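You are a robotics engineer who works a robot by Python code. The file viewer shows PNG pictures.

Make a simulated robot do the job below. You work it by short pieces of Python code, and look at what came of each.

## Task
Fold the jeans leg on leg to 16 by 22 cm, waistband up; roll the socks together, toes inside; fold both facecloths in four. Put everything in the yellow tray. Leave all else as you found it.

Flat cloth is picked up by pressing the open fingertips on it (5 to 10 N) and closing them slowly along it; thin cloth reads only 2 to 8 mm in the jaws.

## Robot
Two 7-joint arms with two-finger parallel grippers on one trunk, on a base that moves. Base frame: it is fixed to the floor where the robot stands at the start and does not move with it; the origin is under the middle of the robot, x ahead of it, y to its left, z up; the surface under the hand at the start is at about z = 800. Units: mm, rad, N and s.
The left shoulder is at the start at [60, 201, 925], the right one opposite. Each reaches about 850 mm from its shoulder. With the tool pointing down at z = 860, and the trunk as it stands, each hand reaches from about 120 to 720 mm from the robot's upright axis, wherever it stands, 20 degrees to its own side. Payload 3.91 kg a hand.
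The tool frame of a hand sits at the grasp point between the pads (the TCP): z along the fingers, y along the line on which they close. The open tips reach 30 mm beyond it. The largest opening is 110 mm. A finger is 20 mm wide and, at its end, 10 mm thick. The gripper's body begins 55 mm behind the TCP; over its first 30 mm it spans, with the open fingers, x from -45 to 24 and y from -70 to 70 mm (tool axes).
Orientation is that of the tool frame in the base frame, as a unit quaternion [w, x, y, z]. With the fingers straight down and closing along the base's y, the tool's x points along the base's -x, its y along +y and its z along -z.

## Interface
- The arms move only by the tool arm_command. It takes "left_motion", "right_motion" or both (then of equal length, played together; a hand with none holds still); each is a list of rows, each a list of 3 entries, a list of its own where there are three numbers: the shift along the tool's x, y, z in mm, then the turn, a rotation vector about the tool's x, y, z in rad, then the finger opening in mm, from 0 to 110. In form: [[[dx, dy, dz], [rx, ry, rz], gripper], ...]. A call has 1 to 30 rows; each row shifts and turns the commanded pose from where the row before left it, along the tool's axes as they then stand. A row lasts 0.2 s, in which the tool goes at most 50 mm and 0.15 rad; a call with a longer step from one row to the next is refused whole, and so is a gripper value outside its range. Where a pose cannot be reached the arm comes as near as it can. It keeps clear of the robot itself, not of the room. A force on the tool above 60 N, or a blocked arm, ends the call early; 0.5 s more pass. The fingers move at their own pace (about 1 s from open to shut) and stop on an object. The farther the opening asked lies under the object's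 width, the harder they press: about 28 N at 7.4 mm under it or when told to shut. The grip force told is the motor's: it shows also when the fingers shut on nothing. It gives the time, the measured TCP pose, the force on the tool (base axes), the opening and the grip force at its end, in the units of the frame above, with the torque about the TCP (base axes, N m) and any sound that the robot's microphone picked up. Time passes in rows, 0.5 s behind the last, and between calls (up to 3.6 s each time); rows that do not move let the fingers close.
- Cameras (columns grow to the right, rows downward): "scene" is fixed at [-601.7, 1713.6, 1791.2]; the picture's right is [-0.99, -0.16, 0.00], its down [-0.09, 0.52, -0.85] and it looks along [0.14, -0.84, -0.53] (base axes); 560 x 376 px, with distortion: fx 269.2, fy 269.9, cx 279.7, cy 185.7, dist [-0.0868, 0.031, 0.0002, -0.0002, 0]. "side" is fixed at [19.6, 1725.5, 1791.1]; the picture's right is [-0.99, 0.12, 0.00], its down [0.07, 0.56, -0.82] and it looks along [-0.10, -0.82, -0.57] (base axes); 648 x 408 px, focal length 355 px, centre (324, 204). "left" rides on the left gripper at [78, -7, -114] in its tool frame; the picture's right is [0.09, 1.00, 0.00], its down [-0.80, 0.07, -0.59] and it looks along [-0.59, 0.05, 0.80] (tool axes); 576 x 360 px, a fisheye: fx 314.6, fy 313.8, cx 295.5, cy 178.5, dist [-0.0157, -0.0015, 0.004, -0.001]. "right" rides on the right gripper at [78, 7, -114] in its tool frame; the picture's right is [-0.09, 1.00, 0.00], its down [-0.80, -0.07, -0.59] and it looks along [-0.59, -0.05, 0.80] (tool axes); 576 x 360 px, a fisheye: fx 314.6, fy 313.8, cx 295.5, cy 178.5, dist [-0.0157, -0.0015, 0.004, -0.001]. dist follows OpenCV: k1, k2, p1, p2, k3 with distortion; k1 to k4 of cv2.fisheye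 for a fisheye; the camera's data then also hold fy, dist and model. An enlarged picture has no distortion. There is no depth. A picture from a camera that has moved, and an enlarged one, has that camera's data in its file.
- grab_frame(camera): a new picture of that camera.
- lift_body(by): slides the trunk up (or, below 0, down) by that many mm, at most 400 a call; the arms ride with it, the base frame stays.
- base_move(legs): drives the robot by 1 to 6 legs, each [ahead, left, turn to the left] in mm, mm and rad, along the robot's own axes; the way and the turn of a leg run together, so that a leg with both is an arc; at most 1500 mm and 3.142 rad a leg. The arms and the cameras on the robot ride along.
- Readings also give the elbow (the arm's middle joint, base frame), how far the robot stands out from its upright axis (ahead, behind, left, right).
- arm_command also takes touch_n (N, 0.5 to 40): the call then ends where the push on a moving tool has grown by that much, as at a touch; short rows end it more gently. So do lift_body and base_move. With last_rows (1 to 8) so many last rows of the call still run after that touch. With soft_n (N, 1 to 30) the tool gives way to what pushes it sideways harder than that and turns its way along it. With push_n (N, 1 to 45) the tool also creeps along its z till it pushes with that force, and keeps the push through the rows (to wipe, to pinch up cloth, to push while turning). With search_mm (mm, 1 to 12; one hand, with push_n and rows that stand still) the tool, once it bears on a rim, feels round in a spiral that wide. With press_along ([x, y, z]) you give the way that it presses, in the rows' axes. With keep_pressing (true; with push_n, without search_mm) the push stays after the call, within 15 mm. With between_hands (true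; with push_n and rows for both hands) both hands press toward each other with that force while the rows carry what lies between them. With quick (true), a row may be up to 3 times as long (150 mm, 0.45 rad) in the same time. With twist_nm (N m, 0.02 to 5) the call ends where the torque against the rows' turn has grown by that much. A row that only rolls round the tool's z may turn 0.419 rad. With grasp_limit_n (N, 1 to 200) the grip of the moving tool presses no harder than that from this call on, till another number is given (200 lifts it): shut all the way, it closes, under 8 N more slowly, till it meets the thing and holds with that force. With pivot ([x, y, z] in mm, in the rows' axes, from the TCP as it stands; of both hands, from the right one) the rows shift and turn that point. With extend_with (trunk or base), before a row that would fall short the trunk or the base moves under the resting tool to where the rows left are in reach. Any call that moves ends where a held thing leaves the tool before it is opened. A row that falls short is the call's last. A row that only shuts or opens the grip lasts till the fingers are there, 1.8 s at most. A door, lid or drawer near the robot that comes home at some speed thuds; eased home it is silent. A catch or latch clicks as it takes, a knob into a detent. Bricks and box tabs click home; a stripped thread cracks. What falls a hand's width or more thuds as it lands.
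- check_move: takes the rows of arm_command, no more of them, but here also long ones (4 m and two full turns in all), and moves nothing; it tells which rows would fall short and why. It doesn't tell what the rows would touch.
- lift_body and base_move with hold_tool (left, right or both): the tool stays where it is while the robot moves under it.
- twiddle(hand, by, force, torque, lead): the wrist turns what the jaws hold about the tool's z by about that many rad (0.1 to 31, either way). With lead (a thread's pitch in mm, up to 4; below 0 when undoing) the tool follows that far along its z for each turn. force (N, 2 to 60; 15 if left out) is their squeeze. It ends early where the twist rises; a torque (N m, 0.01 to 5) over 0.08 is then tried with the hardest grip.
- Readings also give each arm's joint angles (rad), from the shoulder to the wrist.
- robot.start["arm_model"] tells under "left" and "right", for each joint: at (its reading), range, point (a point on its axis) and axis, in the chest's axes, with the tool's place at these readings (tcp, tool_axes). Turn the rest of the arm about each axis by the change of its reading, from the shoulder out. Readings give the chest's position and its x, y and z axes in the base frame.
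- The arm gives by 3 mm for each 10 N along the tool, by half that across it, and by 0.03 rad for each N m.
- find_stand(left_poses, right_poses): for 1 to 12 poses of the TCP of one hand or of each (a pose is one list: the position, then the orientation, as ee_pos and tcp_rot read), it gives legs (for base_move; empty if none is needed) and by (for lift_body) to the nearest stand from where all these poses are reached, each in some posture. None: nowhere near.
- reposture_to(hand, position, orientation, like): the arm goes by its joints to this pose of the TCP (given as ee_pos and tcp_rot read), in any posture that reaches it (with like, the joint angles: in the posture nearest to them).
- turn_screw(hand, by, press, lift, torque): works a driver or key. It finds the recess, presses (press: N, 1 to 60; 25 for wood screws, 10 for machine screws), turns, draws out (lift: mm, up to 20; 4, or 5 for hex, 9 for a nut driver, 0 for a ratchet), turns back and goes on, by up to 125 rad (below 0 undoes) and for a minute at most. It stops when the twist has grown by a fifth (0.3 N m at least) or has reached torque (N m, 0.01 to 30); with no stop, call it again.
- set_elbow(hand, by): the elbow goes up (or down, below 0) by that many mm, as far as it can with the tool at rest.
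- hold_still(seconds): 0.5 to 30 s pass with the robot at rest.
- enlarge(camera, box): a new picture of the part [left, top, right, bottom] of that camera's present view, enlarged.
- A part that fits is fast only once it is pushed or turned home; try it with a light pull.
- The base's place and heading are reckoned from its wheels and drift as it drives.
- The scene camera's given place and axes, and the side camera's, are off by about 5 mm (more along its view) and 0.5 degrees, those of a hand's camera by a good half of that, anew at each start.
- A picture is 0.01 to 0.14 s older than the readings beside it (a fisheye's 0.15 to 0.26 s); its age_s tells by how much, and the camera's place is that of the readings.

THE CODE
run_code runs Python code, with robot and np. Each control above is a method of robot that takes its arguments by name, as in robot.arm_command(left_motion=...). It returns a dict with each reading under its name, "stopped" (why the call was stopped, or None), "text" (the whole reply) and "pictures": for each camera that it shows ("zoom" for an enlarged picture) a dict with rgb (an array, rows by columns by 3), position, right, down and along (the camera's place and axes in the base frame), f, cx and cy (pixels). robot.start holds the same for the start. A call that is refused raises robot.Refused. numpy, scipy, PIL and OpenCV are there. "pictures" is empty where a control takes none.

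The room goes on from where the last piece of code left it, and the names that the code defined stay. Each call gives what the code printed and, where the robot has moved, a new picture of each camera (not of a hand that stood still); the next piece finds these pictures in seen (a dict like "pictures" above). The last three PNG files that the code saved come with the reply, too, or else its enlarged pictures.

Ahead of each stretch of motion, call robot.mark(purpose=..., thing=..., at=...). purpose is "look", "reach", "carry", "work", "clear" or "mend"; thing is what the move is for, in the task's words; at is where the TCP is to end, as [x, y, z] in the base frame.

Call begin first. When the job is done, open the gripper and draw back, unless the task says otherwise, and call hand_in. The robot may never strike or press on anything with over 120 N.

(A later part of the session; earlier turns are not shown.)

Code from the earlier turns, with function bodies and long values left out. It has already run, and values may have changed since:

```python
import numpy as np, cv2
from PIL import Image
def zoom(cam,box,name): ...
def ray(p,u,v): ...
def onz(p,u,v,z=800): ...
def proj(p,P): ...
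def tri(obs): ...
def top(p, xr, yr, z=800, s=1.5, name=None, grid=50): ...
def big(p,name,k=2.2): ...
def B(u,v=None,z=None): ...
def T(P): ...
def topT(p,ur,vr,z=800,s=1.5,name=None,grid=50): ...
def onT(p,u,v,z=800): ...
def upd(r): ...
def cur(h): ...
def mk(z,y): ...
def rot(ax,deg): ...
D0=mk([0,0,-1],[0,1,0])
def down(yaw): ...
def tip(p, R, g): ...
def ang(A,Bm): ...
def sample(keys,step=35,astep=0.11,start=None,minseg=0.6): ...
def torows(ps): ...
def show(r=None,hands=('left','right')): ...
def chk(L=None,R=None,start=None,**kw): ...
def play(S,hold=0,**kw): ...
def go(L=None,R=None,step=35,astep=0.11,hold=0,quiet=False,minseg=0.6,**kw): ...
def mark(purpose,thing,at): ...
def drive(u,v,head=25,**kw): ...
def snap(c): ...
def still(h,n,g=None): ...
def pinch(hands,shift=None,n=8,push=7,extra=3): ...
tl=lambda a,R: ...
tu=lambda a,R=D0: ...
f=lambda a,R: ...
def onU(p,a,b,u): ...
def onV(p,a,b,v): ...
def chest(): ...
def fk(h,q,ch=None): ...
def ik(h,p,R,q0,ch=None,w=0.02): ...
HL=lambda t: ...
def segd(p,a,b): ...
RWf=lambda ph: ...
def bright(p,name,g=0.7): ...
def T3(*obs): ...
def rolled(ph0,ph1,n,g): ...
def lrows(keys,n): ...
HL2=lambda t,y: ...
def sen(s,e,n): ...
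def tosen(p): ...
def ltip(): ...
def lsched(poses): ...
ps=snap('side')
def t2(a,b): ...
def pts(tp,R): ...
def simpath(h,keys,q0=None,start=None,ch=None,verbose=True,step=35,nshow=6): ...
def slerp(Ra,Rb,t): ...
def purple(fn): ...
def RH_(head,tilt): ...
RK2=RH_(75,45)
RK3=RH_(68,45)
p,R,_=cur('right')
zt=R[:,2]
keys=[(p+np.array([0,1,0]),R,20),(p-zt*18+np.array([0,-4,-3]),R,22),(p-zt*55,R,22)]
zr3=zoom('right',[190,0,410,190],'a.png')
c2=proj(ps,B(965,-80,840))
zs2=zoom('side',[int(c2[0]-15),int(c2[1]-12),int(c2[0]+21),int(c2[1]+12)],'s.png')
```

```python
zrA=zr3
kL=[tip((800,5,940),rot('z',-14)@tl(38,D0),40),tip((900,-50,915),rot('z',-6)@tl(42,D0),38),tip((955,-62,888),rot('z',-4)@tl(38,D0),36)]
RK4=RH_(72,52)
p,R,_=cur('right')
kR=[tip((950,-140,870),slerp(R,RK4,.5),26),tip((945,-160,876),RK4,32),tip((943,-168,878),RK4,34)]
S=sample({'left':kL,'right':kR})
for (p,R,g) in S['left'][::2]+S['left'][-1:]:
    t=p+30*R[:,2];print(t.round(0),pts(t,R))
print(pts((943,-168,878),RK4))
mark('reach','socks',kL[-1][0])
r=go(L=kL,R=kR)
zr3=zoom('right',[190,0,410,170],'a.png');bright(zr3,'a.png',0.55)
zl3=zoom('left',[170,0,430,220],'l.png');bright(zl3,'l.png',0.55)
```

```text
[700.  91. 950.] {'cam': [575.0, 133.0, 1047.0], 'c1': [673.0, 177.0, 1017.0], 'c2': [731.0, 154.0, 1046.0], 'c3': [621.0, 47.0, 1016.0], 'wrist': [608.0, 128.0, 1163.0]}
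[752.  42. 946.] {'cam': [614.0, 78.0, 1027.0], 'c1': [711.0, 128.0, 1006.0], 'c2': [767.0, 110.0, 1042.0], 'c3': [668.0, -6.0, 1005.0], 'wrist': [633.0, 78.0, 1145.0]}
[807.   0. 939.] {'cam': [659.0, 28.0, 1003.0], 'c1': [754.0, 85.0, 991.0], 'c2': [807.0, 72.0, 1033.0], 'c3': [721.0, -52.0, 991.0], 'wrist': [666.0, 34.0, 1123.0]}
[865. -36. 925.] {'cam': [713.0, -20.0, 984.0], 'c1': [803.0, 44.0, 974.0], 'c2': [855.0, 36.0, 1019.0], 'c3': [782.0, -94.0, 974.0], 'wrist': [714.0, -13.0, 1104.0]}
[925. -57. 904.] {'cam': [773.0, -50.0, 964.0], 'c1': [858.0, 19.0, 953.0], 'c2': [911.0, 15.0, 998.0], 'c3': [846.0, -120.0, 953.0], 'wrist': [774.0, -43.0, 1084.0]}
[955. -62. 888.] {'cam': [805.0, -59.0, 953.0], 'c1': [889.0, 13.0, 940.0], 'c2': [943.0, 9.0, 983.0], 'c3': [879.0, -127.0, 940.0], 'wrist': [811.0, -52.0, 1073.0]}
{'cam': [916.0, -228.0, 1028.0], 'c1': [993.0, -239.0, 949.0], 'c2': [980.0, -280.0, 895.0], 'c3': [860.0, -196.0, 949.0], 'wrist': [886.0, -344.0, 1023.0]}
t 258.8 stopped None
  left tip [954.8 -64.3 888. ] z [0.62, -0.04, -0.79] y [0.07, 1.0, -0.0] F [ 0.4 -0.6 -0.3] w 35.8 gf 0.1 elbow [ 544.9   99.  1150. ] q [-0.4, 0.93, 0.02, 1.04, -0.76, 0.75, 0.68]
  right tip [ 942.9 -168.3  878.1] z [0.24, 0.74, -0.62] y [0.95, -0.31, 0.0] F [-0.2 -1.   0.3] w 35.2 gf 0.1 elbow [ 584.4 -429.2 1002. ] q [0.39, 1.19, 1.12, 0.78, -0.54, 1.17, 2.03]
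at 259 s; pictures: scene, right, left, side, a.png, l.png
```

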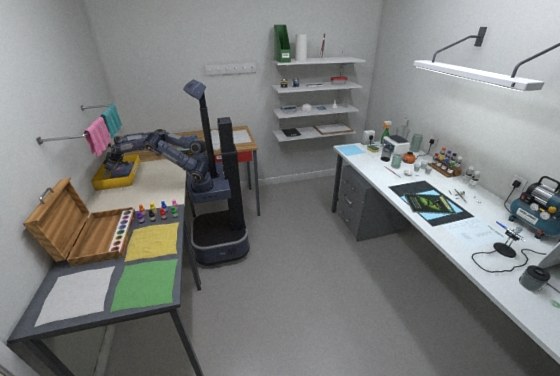

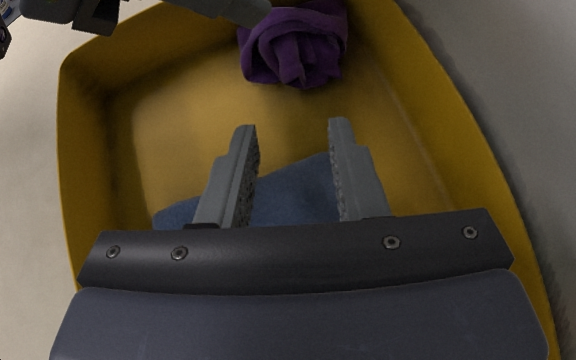

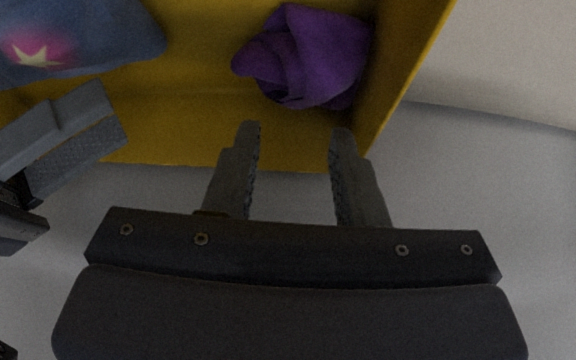

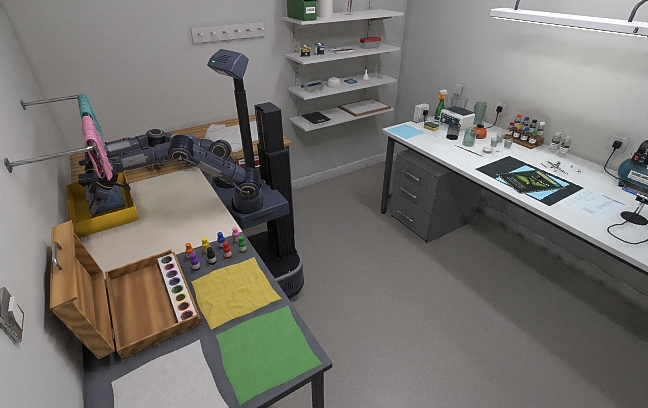

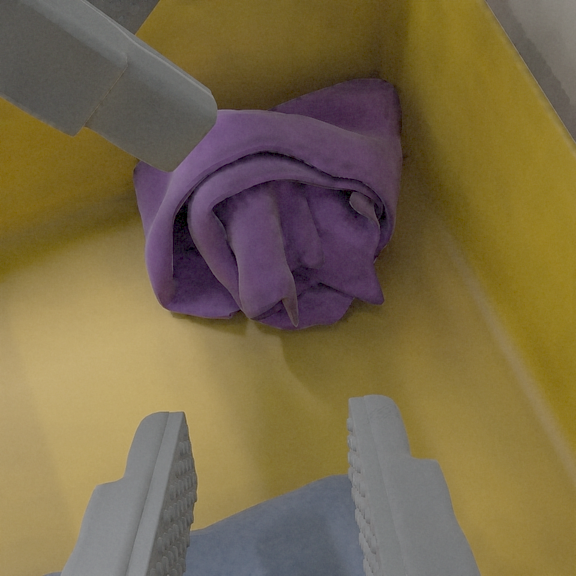

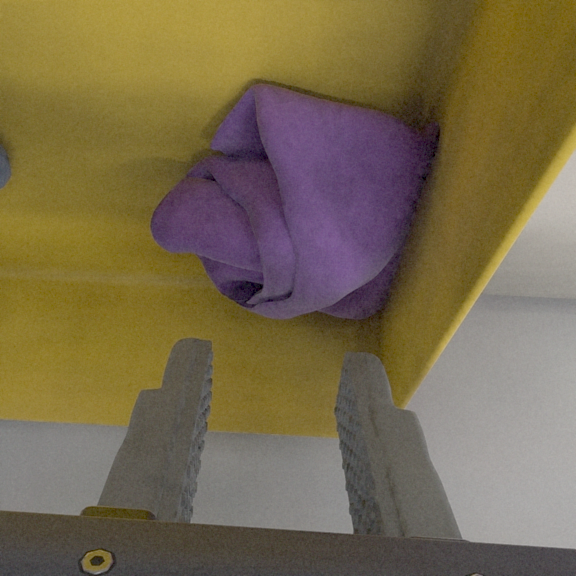

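```python
for n,a,b in [('toe end',(152,228),(256,319)),('O near bottom',(258,85),(163,305)),('O wall near',(437,127),(136,165)),('far corner',(370,317),(390,82)),('Abit',(248,301),(378,220))]:
    print(n,T3((zl3,*a),(zr3,*b)),T3((zrA,*{'toe end':(268,448),'O near bottom':(150,416),'O wall near':(98,245),'far corner':(400,110),'Abit':(400,305)}[n]),(zl3,*a)))
im=(255*(zl3['rgb']/255.)**0.55).astype(np.uint8).copy();im=cv2.resize(im,None,fx=2,fy=2)
for n,b,col in [('Ml1',(225,200),(255,0,0)),('Ml2',(270,182),(0,255,0)),('Ml3',(320,187),(0,0,255)),('Ol2',(265,155),(255,255,0)),('crest',(260,112),(0,255,255))]:
    out=[]
    for z in (825,835,845,855,865):
        P=onT(zr3,*b,z);q=proj(zl3,B(P));out.append(P.round(0).tolist());cv2.circle(im,tuple(int(2*x) for x in q),3 if z!=845 else 6,col,-1)
    print(n,out)
Image.fromarray(im[100:750,250:950]).save('l.png')
```

```text
toe end ([958.0, -109.0, 838.0], [2.8, 2.8]) ([958.0, -108.0, 839.0], [1.6, 1.6])
O near bottom ([931.0, -75.0, 811.0], [0.9, 0.9]) ([930.0, -76.0, 811.0], [1.7, 1.7])
O wall near ([939.0, -22.0, 817.0], [1.7, 1.7]) ([937.0, -23.0, 817.0], [0.5, 0.5])
far corner ([1040.0, -27.0, 821.0], [1.2, 1.2]) ([1039.0, -27.0, 822.0], [0.9, 0.9])
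Abit ([1011.0, -83.0, 830.0], [4.6, 4.6]) ([1009.0, -83.0, 832.0], [4.2, 4.2])
Ml1 [[964.0, -55.0, 825.0], [962.0, -64.0, 835.0], [961.0, -72.0, 845.0], [959.0, -81.0, 855.0], [957.0, -90.0, 865.0]]
Ml2 [[981.0, -55.0, 825.0], [979.0, -63.0, 835.0], [976.0, -72.0, 845.0], [974.0, -81.0, 855.0], [971.0, -89.0, 865.0]]
Ml3 [[997.0, -64.0, 825.0], [993.0, -72.0, 835.0], [990.0, -80.0, 845.0], [987.0, -88.0, 855.0], [984.0, -97.0, 865.0]]
Ol2 [[984.0, -43.0, 825.0], [981.0, -52.0, 835.0], [979.0, -61.0, 845.0], [976.0, -71.0, 855.0], [973.0, -80.0, 865.0]]
crest [[989.0, -24.0, 825.0], [986.0, -35.0, 835.0], [983.0, -45.0, 845.0], [980.0, -55.0, 855.0], [977.0, -65.0, 865.0]]
at 259 s; pictures: l.png
```

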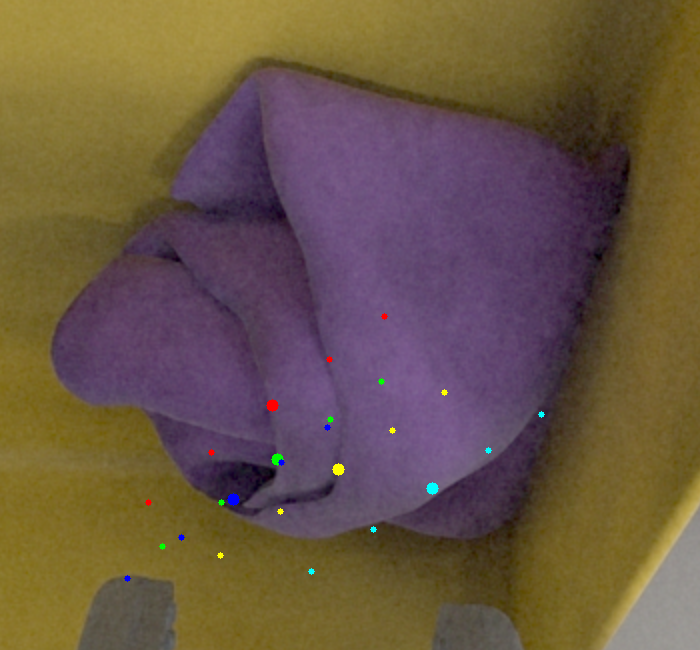

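```python
print('rim',onT(zl3,570,150,878),onT(zl3,400,425,878))
RG=rot('u',3)@tl(28,D0)
print(RG[:,2])
keys=[tip((975,-62,860),slerp(cur('left')[1],RG,.7),37),tip((984,-61,836),RG,37)]
mark('work','socks',keys[-1][0])
r=go(L=keys,step=[15,9],touch_n=3)
zr3=zoom('right',[190,0,410,170],'a.png');bright(zr3,'a.png',0.5)
zl4=zoom('left',[170,0,430,220],'l.png');bright(zl4,'l.png',0.5)
```

```text
rim [880.2 -17.9 878. ] [1025.9  -15.4  878. ]
[ 0.5  0.  -0.9]
t 261.7 stopped None
  left tip [983.7 -60.5 836. ] z [0.46, 0.04, -0.88] y [0.0, 1.0, 0.05] F [ 0.4 -0.7  0.3] w 35.6 gf 0.1 elbow [ 591.9   64.9 1074. ] q [-0.36, 1.22, 0.06, 0.59, -0.66, 1.07, 0.52]
at 262 s; pictures: scene, left, side, a.png, l.png
```

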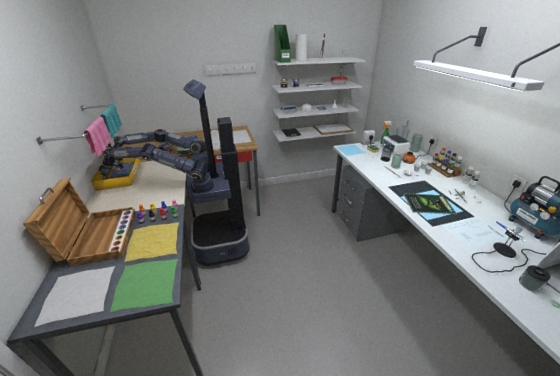

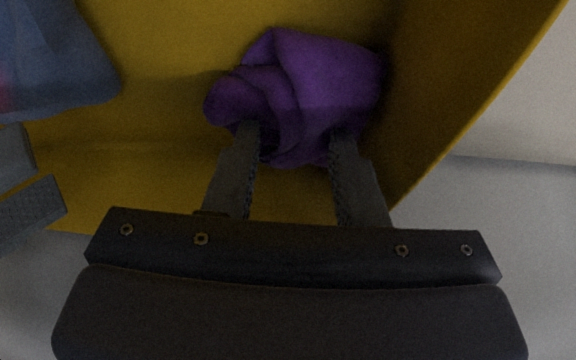

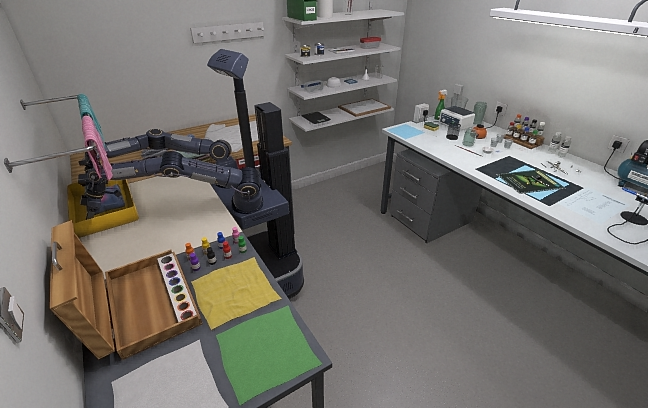

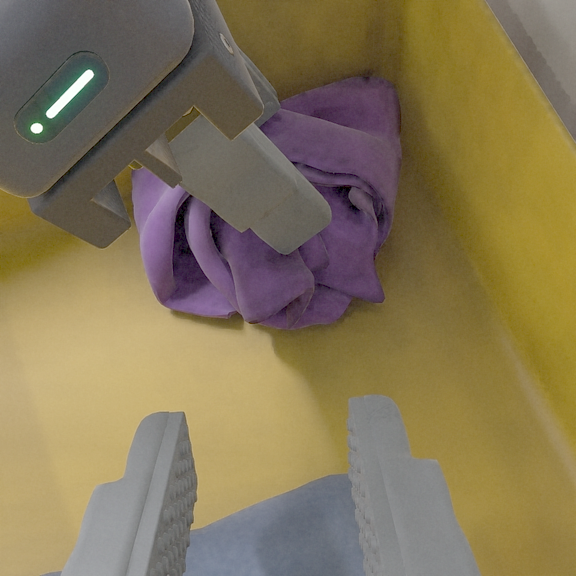

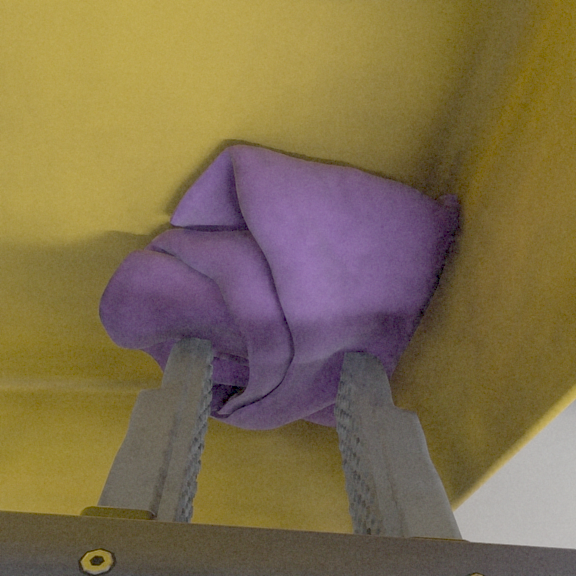

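```python
keys=[tip((984,-61,836),RG,18),tip((984,-61,837),RG,0),tip((984,-61,837),RG,0),tip((981,-68,850),RG,0)]
r=go(L=keys,minseg=2,step=8)
zr3=zoom('right',[190,0,410,170],'a.png');bright(zr3,'a.png',0.5)
zl4=zoom('left',[170,0,430,220],'l.png');bright(zl4,'l.png',0.5)
```

```text
t 269.6 stopped None
  left tip [981.1 -67.2 849.3] z [0.47, 0.05, -0.88] y [-0.01, 1.0, 0.05] F [ 0.6 -0.7 -0.3] w 3.2 gf 28.0 elbow [ 587.6   60.3 1079. ] q [-0.38, 1.2, 0.05, 0.58, -0.66, 1.09, 0.54]
at 270 s; pictures: scene, left, side, a.png, l.png
```

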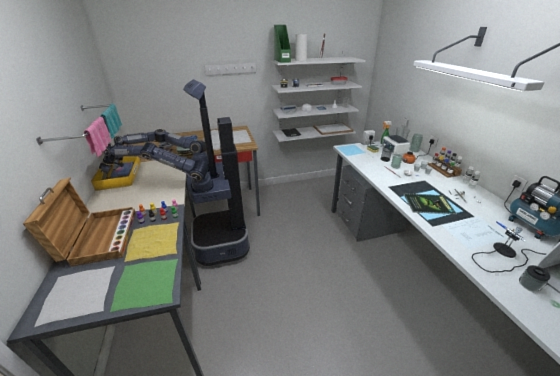

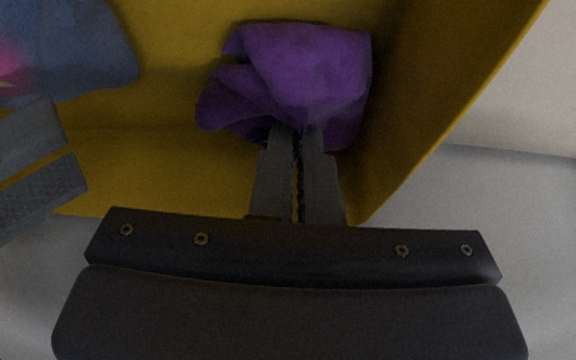

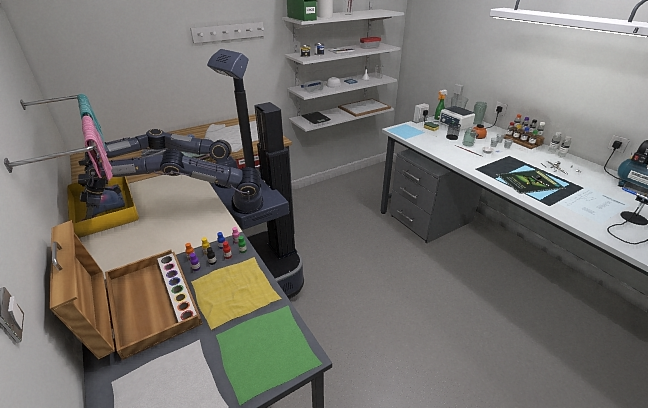

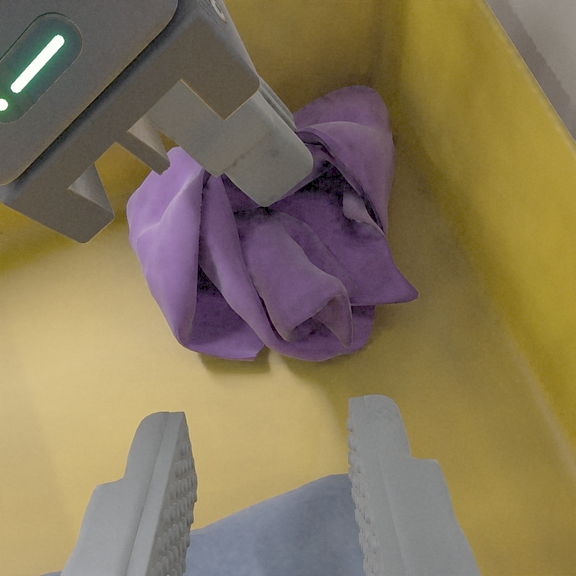

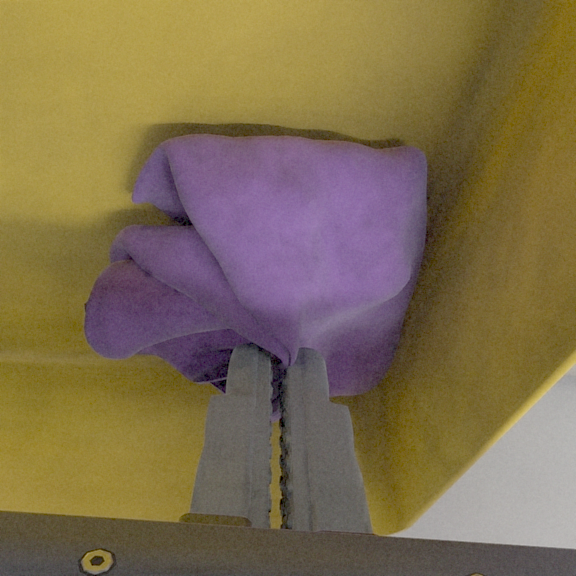

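```python
zr4=zoom('right',[235,10,365,140],'a.png');bright(zr4,'a.png',0.5)
print('toe end',T3((zl4,86,320),(zr3,290,341)))
for n,b in [('pt1',(417,297)),('pt2',(350,346)),('bottom edge',(320,361)),('M near',(268,345)),('O near',(190,350)),('cuff',(255,360))]:
    print(n,[(onT(zr3,*b,z).round(0).tolist(),proj(zl4,B(onT(zr3,*b,z))).round(0).tolist()) for z in (806,815,825)])
def cloud(t,R,g,cy):
    P=[]
    def box(x,y,z,d=8):
        X,Y,Z=np.meshgrid(*[np.linspace(a,b,max(2,int(abs(b-a)/d)+1)) for a,b in (x,y,z)]);P.append(np.c_[X.ravel(),Y.ravel(),Z.ravel()])
    for s in (1,-1):
        box((-10,10),(s*g/2,s*(g/2+10)),(-20,0),4);box((-12,12),(s*g/2,s*(g/2+16)),(-85,-20),4)
    box((-45,24),(-70,70),(-115,-85));box((-45,35),(-72,72),(-150,-115));box((-45,45),(-45,45),(-280,-150),12)
    box((55,100),(cy-25,cy+25),(-180,-135));box((30,70),(-15,15),(-200,-160))
    return np.array(t,float)+np.vstack(P)@R.T
from scipy.spatial import cKDTree
def clear(tL,RL_,gL,tR,RR_,gR):
    a=cloud(tL,RL_,gL,-7);b=cloud(tR,RR_,gR,7);d,i=cKDTree(a).query(b);k=d.argmin();return round(d[k]),b[k].round(0)
for lean in (10,20,28):
    RLn=rot('u',-lean)@tl(28,D0)
    a=cloud((978,-85,856),RLn,3,-7);w=a[(a[:,1]>-24)&(a[:,1]<-10)&(a[:,0]>785)]
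    print(lean,RLn[:,2].round(2),'over left rim min z',w[:,2].min().round(0),[clear((978,-85,856),RLn,3,t,RH_(72,ti),g) for t,ti,g in [((972,-122,820),48,64),((975,-100,822),48,6),((978,-80,822),48,6)]])
```

```text
toe end ([965.0, -121.0, 842.0], [4.3, 4.3])
pt1 [([1017.0, -107.0, 806.0], [161.0, 322.0]), ([1014.0, -112.0, 815.0], [144.0, 336.0]), ([1010.0, -117.0, 825.0], [123.0, 353.0])]
pt2 [([987.0, -116.0, 806.0], [124.0, 263.0]), ([985.0, -120.0, 815.0], [105.0, 279.0]), ([982.0, -125.0, 825.0], [82.0, 299.0])]
bottom edge [([975.0, -117.0, 806.0], [114.0, 234.0]), ([973.0, -121.0, 815.0], [93.0, 251.0]), ([971.0, -127.0, 825.0], [68.0, 272.0])]
M near [([960.0, -104.0, 806.0], [153.0, 196.0]), ([959.0, -109.0, 815.0], [131.0, 215.0]), ([958.0, -114.0, 825.0], [104.0, 238.0])]
O near [([933.0, -94.0, 806.0], [181.0, 106.0]), ([933.0, -100.0, 815.0], [154.0, 129.0]), ([933.0, -106.0, 825.0], [122.0, 157.0])]
cuff [([954.0, -107.0, 806.0], [136.0, 175.0]), ([953.0, -112.0, 815.0], [113.0, 195.0]), ([952.0, -118.0, 825.0], [85.0, 219.0])]
10 [ 0.5 -0.1 -0.9] over left rim min z 908.0 [(13, array([ 945., -148.,  985.])), (2, array([ 953., -135.,  993.])), (1, array([ 952., -127.,  992.]))]
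20 [ 0.5 -0.3 -0.8] over left rim min z 898.0 [(34, array([ 945., -148.,  985.])), (13, array([ 948., -126.,  987.])), (1, array([969., -97., 855.]))]
28 [ 0.5 -0.4 -0.8] over left rim min z 891.0 [(39, array([ 942., -111.,  833.])), (15, array([ 965., -107.,  847.])), (2, array([969., -97., 855.]))]
at 270 s; pictures: a.png
```

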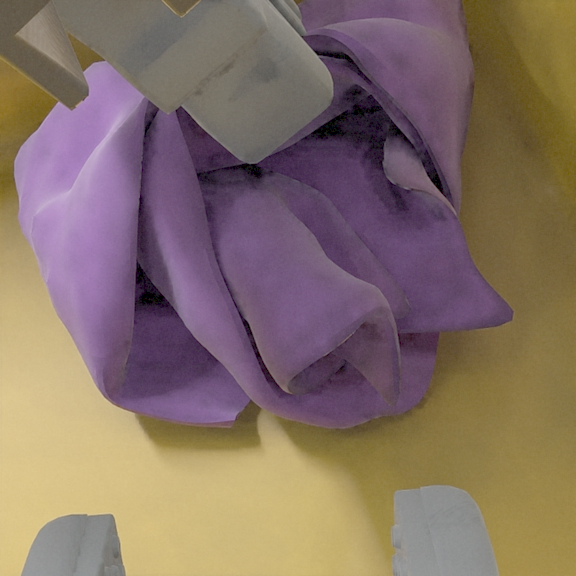

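```python
RLn=rot('z',-18)@rot('u',-22)@tl(28,D0);tLn=(968,-85,853)
a=cloud(tLn,RLn,3,-7)
for nm,w in [('left rim',a[(a[:,1]>-22)&(a[:,1]<-8)&(a[:,0]>785)]),('front rim',a[(a[:,0]>785)&(a[:,0]<803)&(a[:,1]<-10)])]: print(nm,w[:,2].min().round(0) if len(w) else None)
print(RLn[:,2].round(2),[clear(tLn,RLn,3,t,RH_(72,ti),g) for t,ti,g in [((950,-160,842),48,62),((958,-126,820),47,62),((964,-100,818),47,6),((970,-78,816),47,6)]])
b=cloud((958,-126,820),RH_(72,47),62,7);w=b[(b[:,1]<-168)&(b[:,0]<980)];print('over jeans',w[:,2].min())
mark('work','socks',tip(tLn,RLn,0)[0])
r=go(L=[tip((975,-77,851),slerp(RG,RLn,.45),0),tip(tLn,RLn,0)],R=[tip((946,-168,868),RH_(72,51),50),tip((950,-164,850),RH_(72,49),62)],step=10,astep=0.07)
zr3=zoom('right',[190,10,410,200],'a.png');bright(zr3,'a.png',0.5)
zl4=zoom('left',[170,0,430,220],'l.png');bright(zl4,'l.png',0.5)
```

```text
left rim 898.0
front rim None
[ 0.3 -0.5 -0.8] [(60, array([ 923., -144.,  849.])), (39, array([ 931., -110.,  827.])), (16, array([ 952., -103.,  840.])), (1, array([ 943., -101.,  981.]))]
over jeans 835.9461961328356
t 271.7 stopped None
  left tip [967.9 -85.2 852.8] z [0.35, -0.46, -0.82] y [0.29, 0.88, -0.37] F [ 0.6 -0.5 -0.2] w 3.1 gf 28.1 elbow [ 599.4  149.7 1070. ] q [-0.1, 1.13, 0.42, 0.7, -0.37, 0.97, 0.08]
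  right tip [ 950.1 -163.6  850.4] z [0.23, 0.72, -0.65] y [0.95, -0.31, -0.0] F [-0.1 -1.3  0.4] w 62.2 gf 0.1 elbow [ 592.1 -417.3  993. ] q [0.36, 1.23, 1.08, 0.74, -0.56, 1.16, 2.01]
at 272 s; pictures: scene, right, left, side, a.png, l.png
```

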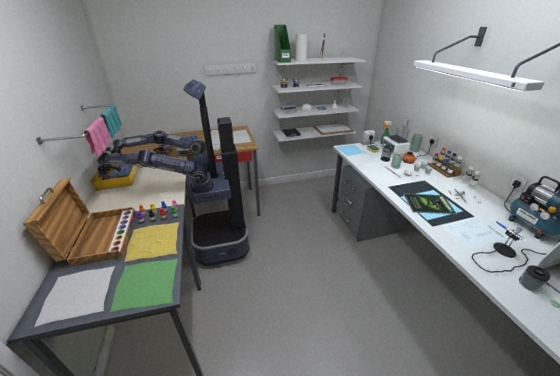

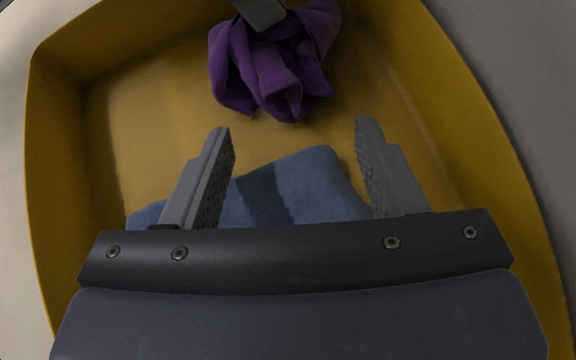

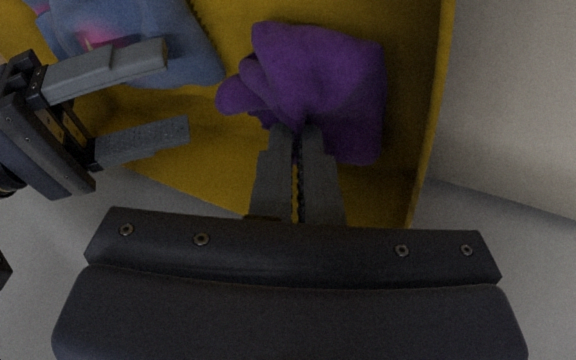

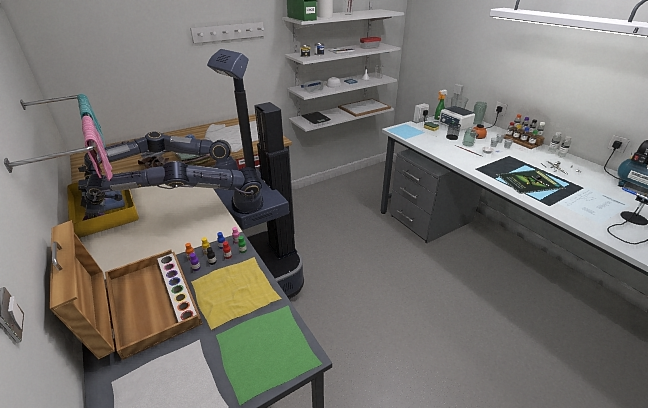

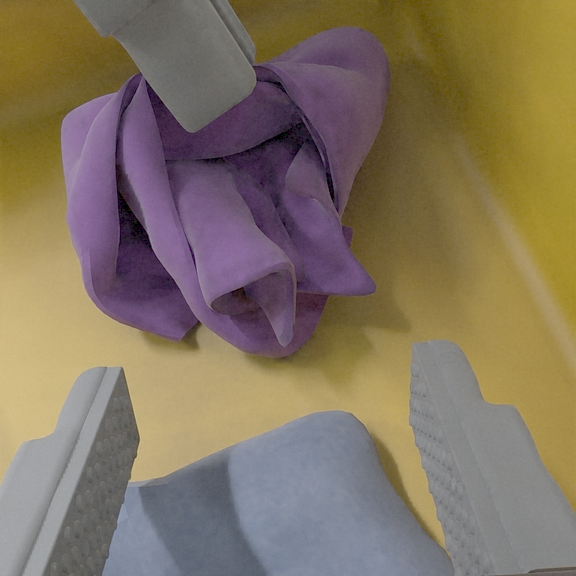

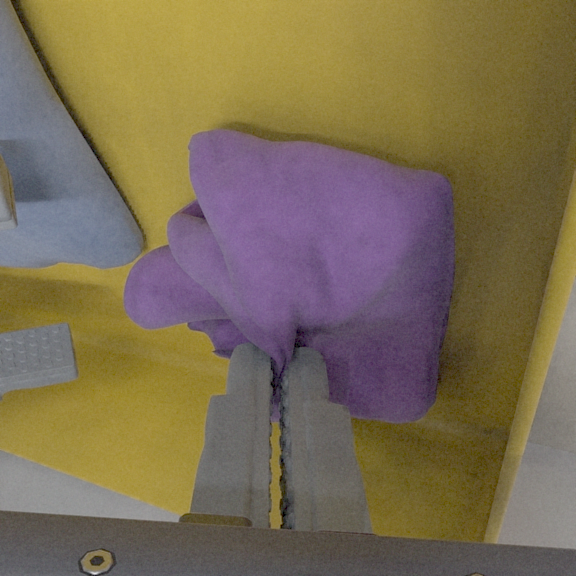

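```python
for n,a,b in [('toe near-low',(128,280),(213,310)),('toe top',(135,322),(285,264)),('pt1',(188,326),(375,291)),('Abit',(213,353),(285,180)),('O near',(192,140),(90,295)),('M near',(170,222),(205,320))]:
    print(n,T3((zl4,*a),(zr3,*b)))
for n,b in [('pt2',(286,345)),('bottom edge',(280,358)),('cuff corner',(178,340)),('M sag',(220,157))]:
    print(n,[onT(zr3,*b,z).round(0).tolist() for z in (806,815,825,835)])
```

```text
toe near-low ([946.0, -135.0, 845.0], [2.7, 2.7])
toe top ([963.0, -135.0, 850.0], [0.9, 0.9])
pt1 ([988.0, -139.0, 827.0], [0.3, 0.3])
Abit ([973.0, -112.0, 848.0], [0.1, 0.1])
O near ([915.0, -109.0, 828.0], [0.9, 0.9])
M near ([942.0, -128.0, 826.0], [0.7, 0.7])
pt2 [[962.0, -135.0, 806.0], [961.0, -139.0, 815.0], [959.0, -143.0, 825.0], [958.0, -148.0, 835.0]]
bottom edge [[958.0, -138.0, 806.0], [957.0, -142.0, 815.0], [956.0, -146.0, 825.0], [956.0, -151.0, 835.0]]
cuff corner [[932.0, -121.0, 806.0], [932.0, -125.0, 815.0], [932.0, -130.0, 825.0], [933.0, -135.0, 835.0]]
M sag [[966.0, -66.0, 806.0], [965.0, -73.0, 815.0], [963.0, -81.0, 825.0], [962.0, -88.0, 835.0]]
at 272 s; pictures: none, as the robot has not moved
```

```python
RK5=RH_(72,49)
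keys=[tip((962,-140,836),RK5,62),tip((965,-129,829),RK5,62),tip((965,-128,829),RK5,34),tip((965,-128,829),RK5,0)]
mark('work','socks',keys[-1][0])
r=go(R=keys,step=10,minseg=2,hold=1)
zr3=zoom('right',[190,20,410,210],'a.png');bright(zr3,'a.png',0.5)
zl4=zoom('left',[170,0,430,220],'l.png');bright(zl4,'l.png',0.5)
RLn2=rot('z',-18)@rot('u',-31)@tl(28,D0)
a=cloud((968,-87,853),RLn2,3,-7);w=a[(a[:,1]>-22)&(a[:,1]<-8)&(a[:,0]>785)];print('rim',w[:,2].min())
print([clear((968,-87,853),RLn2,3,t,RH_(72,ti),g) for t,ti,g in [((970,-100,820),48,8),((974,-85,817),47,8),((976,-78,816),47,8)]])
```

```text
t 276.2 stopped None
  right tip [ 965.7 -128.   828.8] z [0.24, 0.71, -0.66] y [0.95, -0.32, 0.0] F [-0.  -0.8  0.3] w 3.0 gf 28.1 elbow [ 607.4 -386.9  982. ] q [0.27, 1.3, 1.03, 0.66, -0.57, 1.12, 2.01]
rim 892.8276821768881
[(14, array([ 952., -104.,  845.])), (5, array([957., -99., 850.])), (2, array([957., -97., 855.]))]
at 277 s; pictures: scene, right, side, a.png, l.png
```

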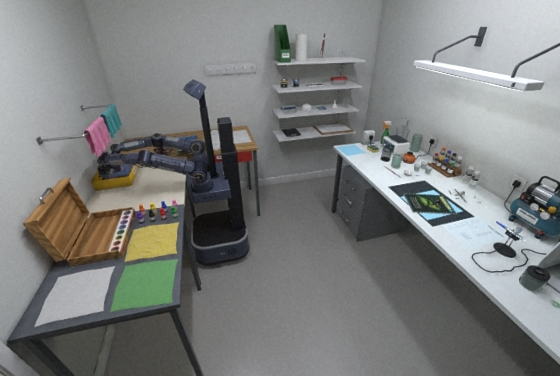

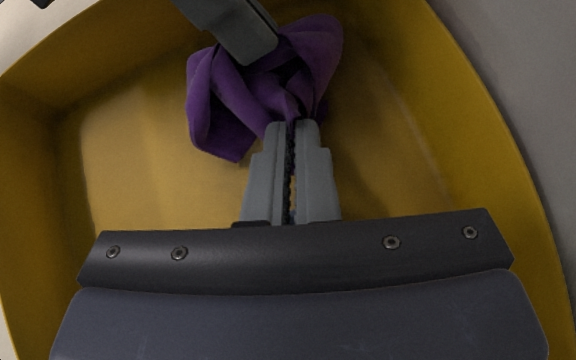

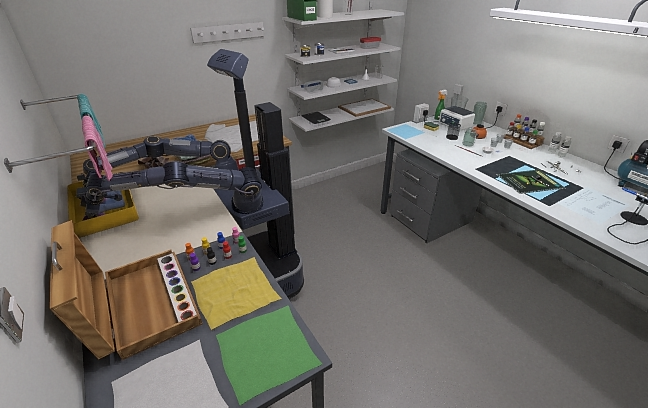

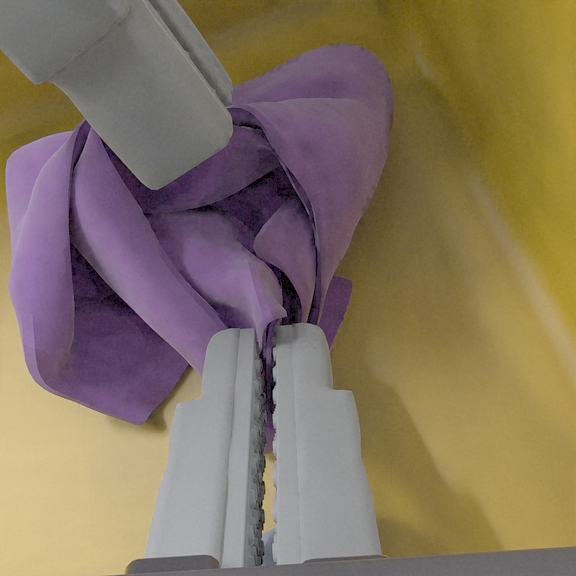

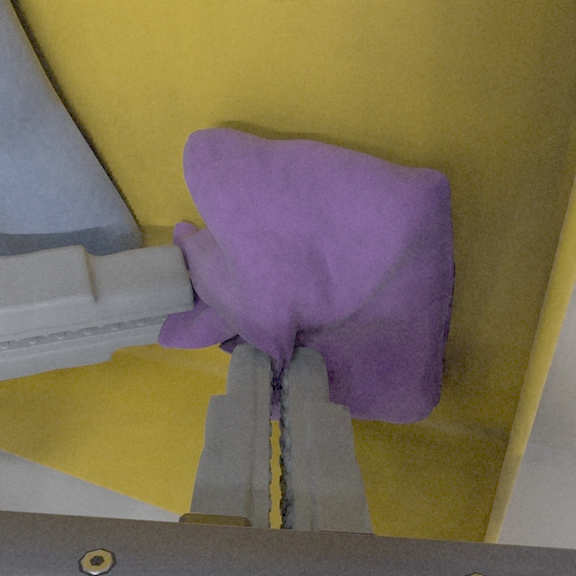

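```python
RK6=RH_(72,47)
kR=[tip((969,-106,821),RH_(72,48),0),tip((974,-86,817),RK6,0)]
kL=[tip((968,-86,853),slerp(RLn,RLn2,.7),0),tip((968,-87,854),RLn2,0)]
mark('work','socks',kR[-1][0])
r=go(L=kL,R=kR,step=6,touch_n=3)
zr3=zoom('right',[190,20,410,210],'a.png');bright(zr3,'a.png',0.5)
zl4=zoom('left',[170,0,430,220],'l.png');bright(zl4,'l.png',0.5)
```

```text
t 279.7 stopped None
  left tip [967.7 -87.9 854.2] z [0.31, -0.58, -0.76] y [0.27, 0.82, -0.51] F [ 1.  -0.  -0.3] w 3.1 gf 28.6 elbow [ 604.3  167.3 1055. ] q [-0.03, 1.16, 0.51, 0.68, -0.28, 0.98, 0.04]
  right tip [974.3 -86.6 817.5] z [0.23, 0.7, -0.68] y [0.95, -0.31, 0.0] F [-0.6 -2.   1.5] w 3.0 gf 28.0 elbow [ 620.1 -345.4  977. ] q [0.15, 1.35, 0.99, 0.55, -0.58, 1.13, 2.03]
at 280 s; pictures: scene, right, left, side, a.png, l.png
```

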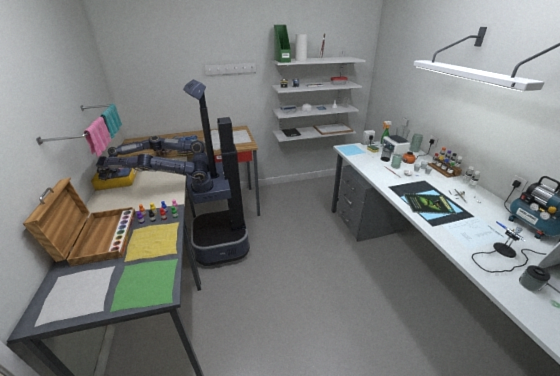

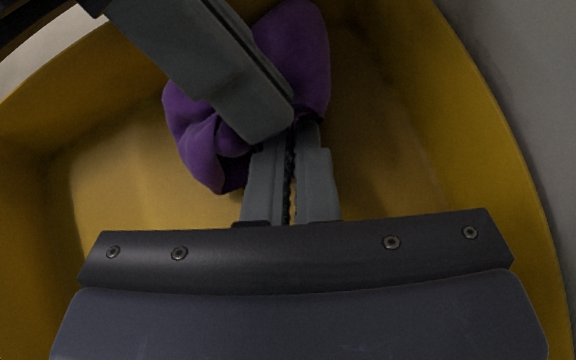

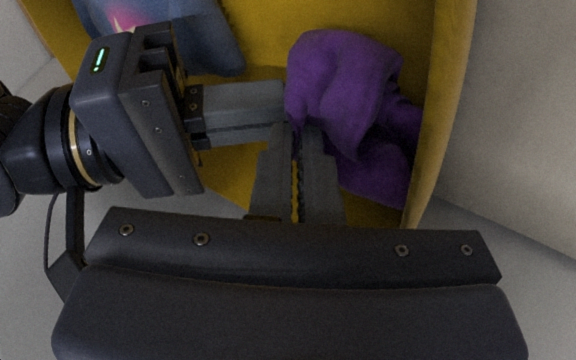

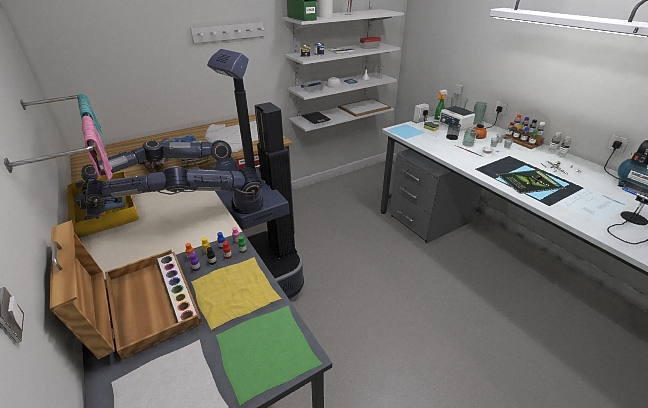

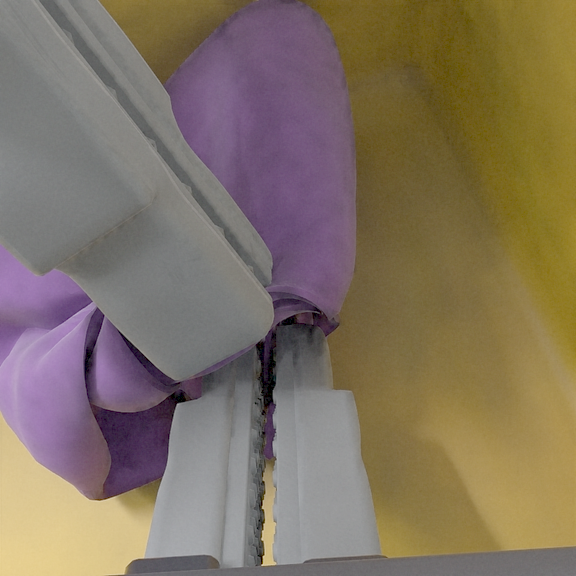

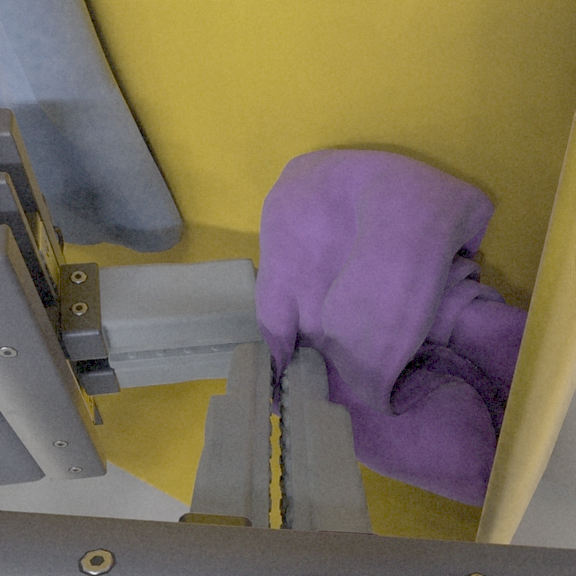

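```python
p,R,_=cur('right');zt=R[:,2]
keys=[(p+np.array([0,1,0.5]),R,13),(p-zt*20+np.array([0,-3,0]),R,13),(p-zt*62+np.array([0,-12,-3]),R,13)]
mark('clear','socks',keys[-1][0])
r=go(R=keys,step=[6,10,18],minseg=1)
zr3=zoom('right',[190,0,410,190],'a.png');bright(zr3,'a.png',0.5)
zl4=zoom('left',[190,0,450,220],'l.png');bright(zl4,'l.png',0.5)
```

```text
t 281.8 stopped None
  right tip [ 959.8 -141.6  856.5] z [0.23, 0.7, -0.68] y [0.95, -0.31, 0.0] F [-0.2 -1.   0.1] w 13.0 gf 0.0 elbow [ 603.4 -388.4  998. ] q [0.26, 1.24, 1.04, 0.64, -0.58, 1.2, 2.04]
at 282 s; pictures: scene, right, side, a.png, l.png
```

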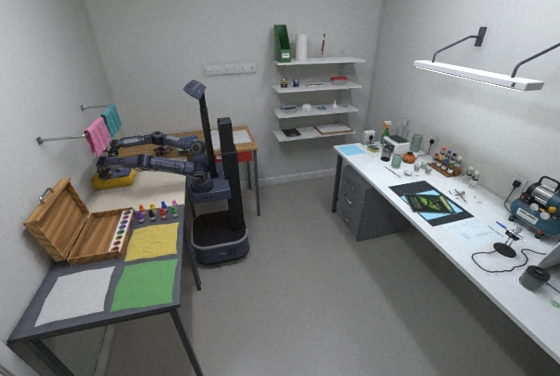

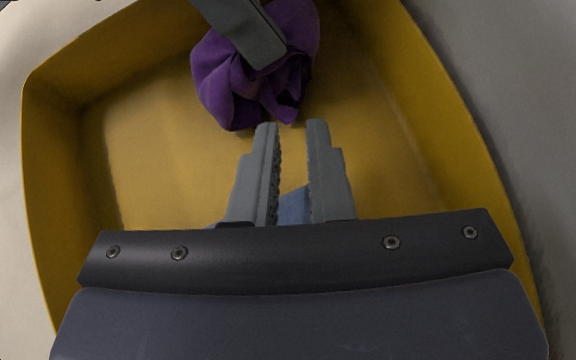

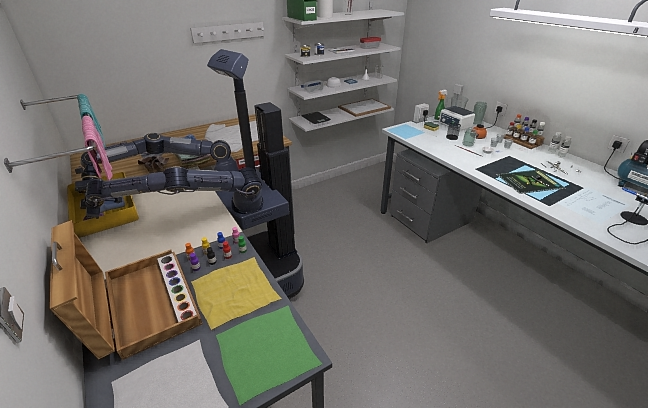

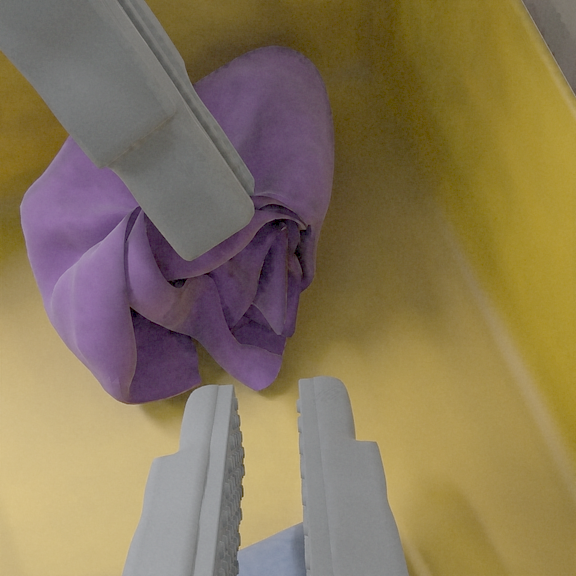

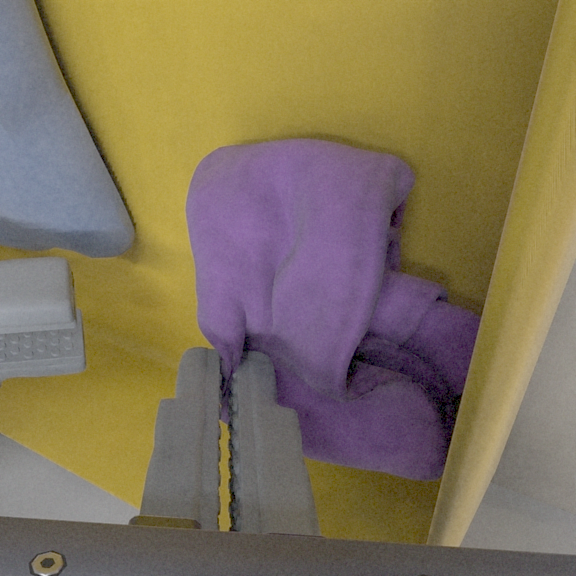

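```python
RLn3=rot('z',-14)@rot('u',-12)@tl(29,D0)
kL=[tip((969,-97,846),slerp(RLn2,RLn3,.55),0),tip((970,-104,836),RLn3,0),tip((970,-107,837),RLn3,18),tip((968,-114,846),RLn3,20),tip((948,-104,885),rot('z',-12)@rot('u',-8)@tl(36,D0),24)]
kR=[tip((950,-170,872),RH_(72,49),16),tip((942,-190,882),RH_(70,50),20),tip((938,-197,886),RH_(70,50),22),tip((936,-200,888),RH_(70,50),24),tip((934,-203,890),RH_(70,50),26)]
S=sample({'left':kL,'right':kR},[8,8,8,8,20],minseg=1.5)
print([clear(p+30*R[:,2],R,g,p2+30*R2[:,2],R2,g2)[0] for (p,R,g),(p2,R2,g2) in zip(S['left'],S['right'])])
mark('clear','socks',kL[-1][0])
r=go(L=kL,R=kR,step=[8,8,8,8,20],minseg=1.5)
zr3=zoom('right',[190,0,390,140],'a.png');bright(zr3,'a.png',0.5)
zl4=zoom('left',[220,0,450,170],'l.png');bright(zl4,'l.png',0.5)
```

```text
[36, 43, 48, 53, 58, 61, 54, 49, 46, 46, 45, 48, 55, 64]
t 285.6 stopped None
  left tip [ 948.2 -104.3  885.1] z [0.55, -0.23, -0.8] y [0.21, 0.97, -0.14] F [ 0.6 -0.7  0.3] w 23.8 gf 0.1 elbow [ 556.2  111.4 1138. ] q [-0.33, 0.96, 0.14, 0.99, -0.58, 0.74, 0.46]
  right tip [ 933.8 -202.2  890.8] z [0.26, 0.72, -0.65] y [0.94, -0.34, -0.0] F [ 0.2 -1.1  0.5] w 26.0 gf 0.1 elbow [ 569.2 -447.5 1016. ] q [0.45, 1.13, 1.11, 0.82, -0.53, 1.2, 2.05]
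at 286 s; pictures: scene, right, left, side, a.png, l.png
```

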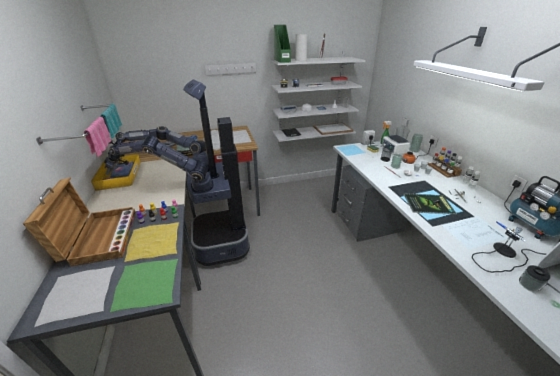

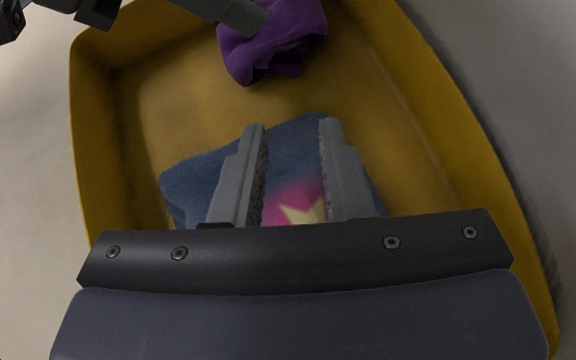

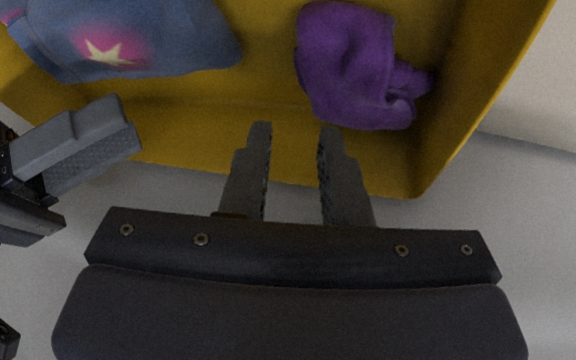

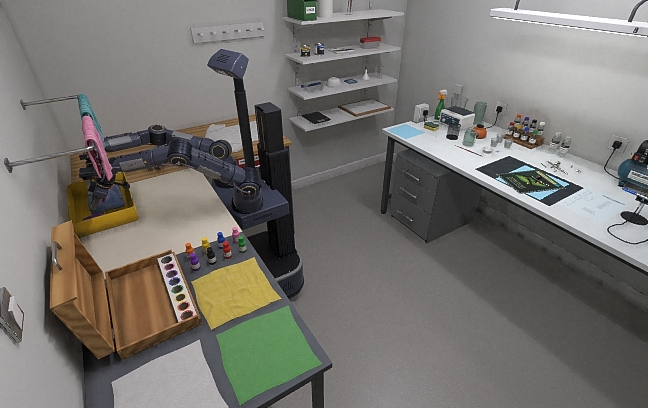

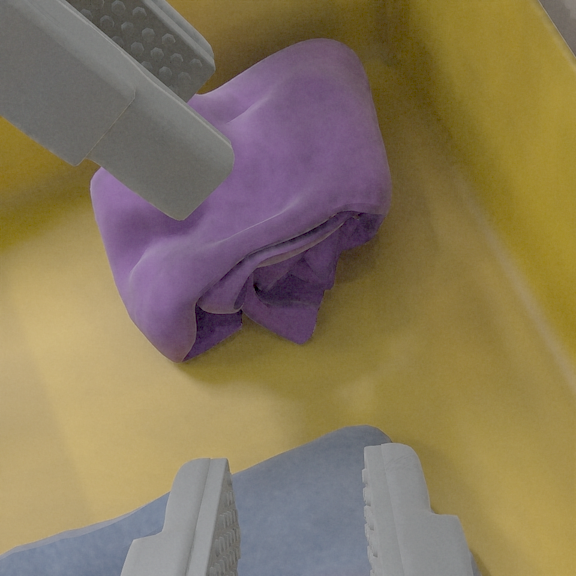

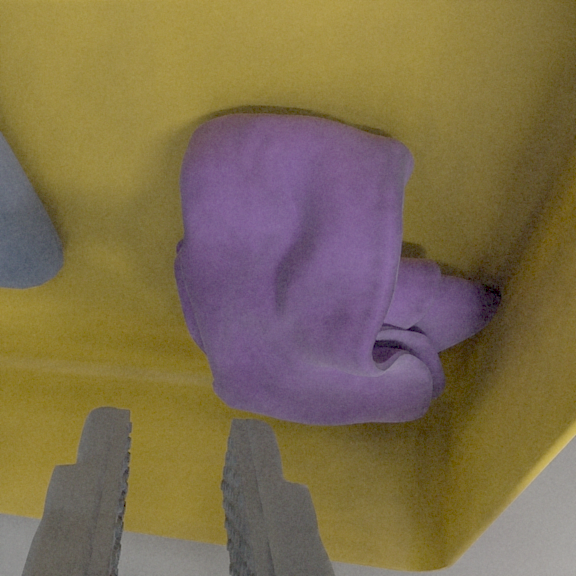

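```python
for n,b in [('near-right',(195,125)),('near-left',(412,150)),('near mid',(270,113)),('far-right',(215,395)),('far-left',(430,410)),('core tip',(500,300))]: print(n,onT(zl4,*b,815).round(0),onT(zl4,*b,830).round(0))
za=zoom('side',[90,230,350,408],'a.png');zb=zoom('scene',[0,200,230,376],'b.png')
topT(za,(350,1080),(300,1130),s=1.3,name='a.png');topT(zb,(350,1080),(300,1130),s=1.3,name='c.png')
```

```text
near-right [ 916. -110.  815.] [ 904. -106.  830.]
near-left [922. -59. 815.] [909. -60. 830.]
near mid [913. -92. 815.] [901. -90. 830.]
far-right [1041. -116.  815.] [1015. -111.  830.]
far-left [1036.  -29.  815.] [1011.  -34.  830.]
core tip [971. -24. 815.] [953. -29. 830.]
at 286 s; pictures: b.png, a.png, c.png
```

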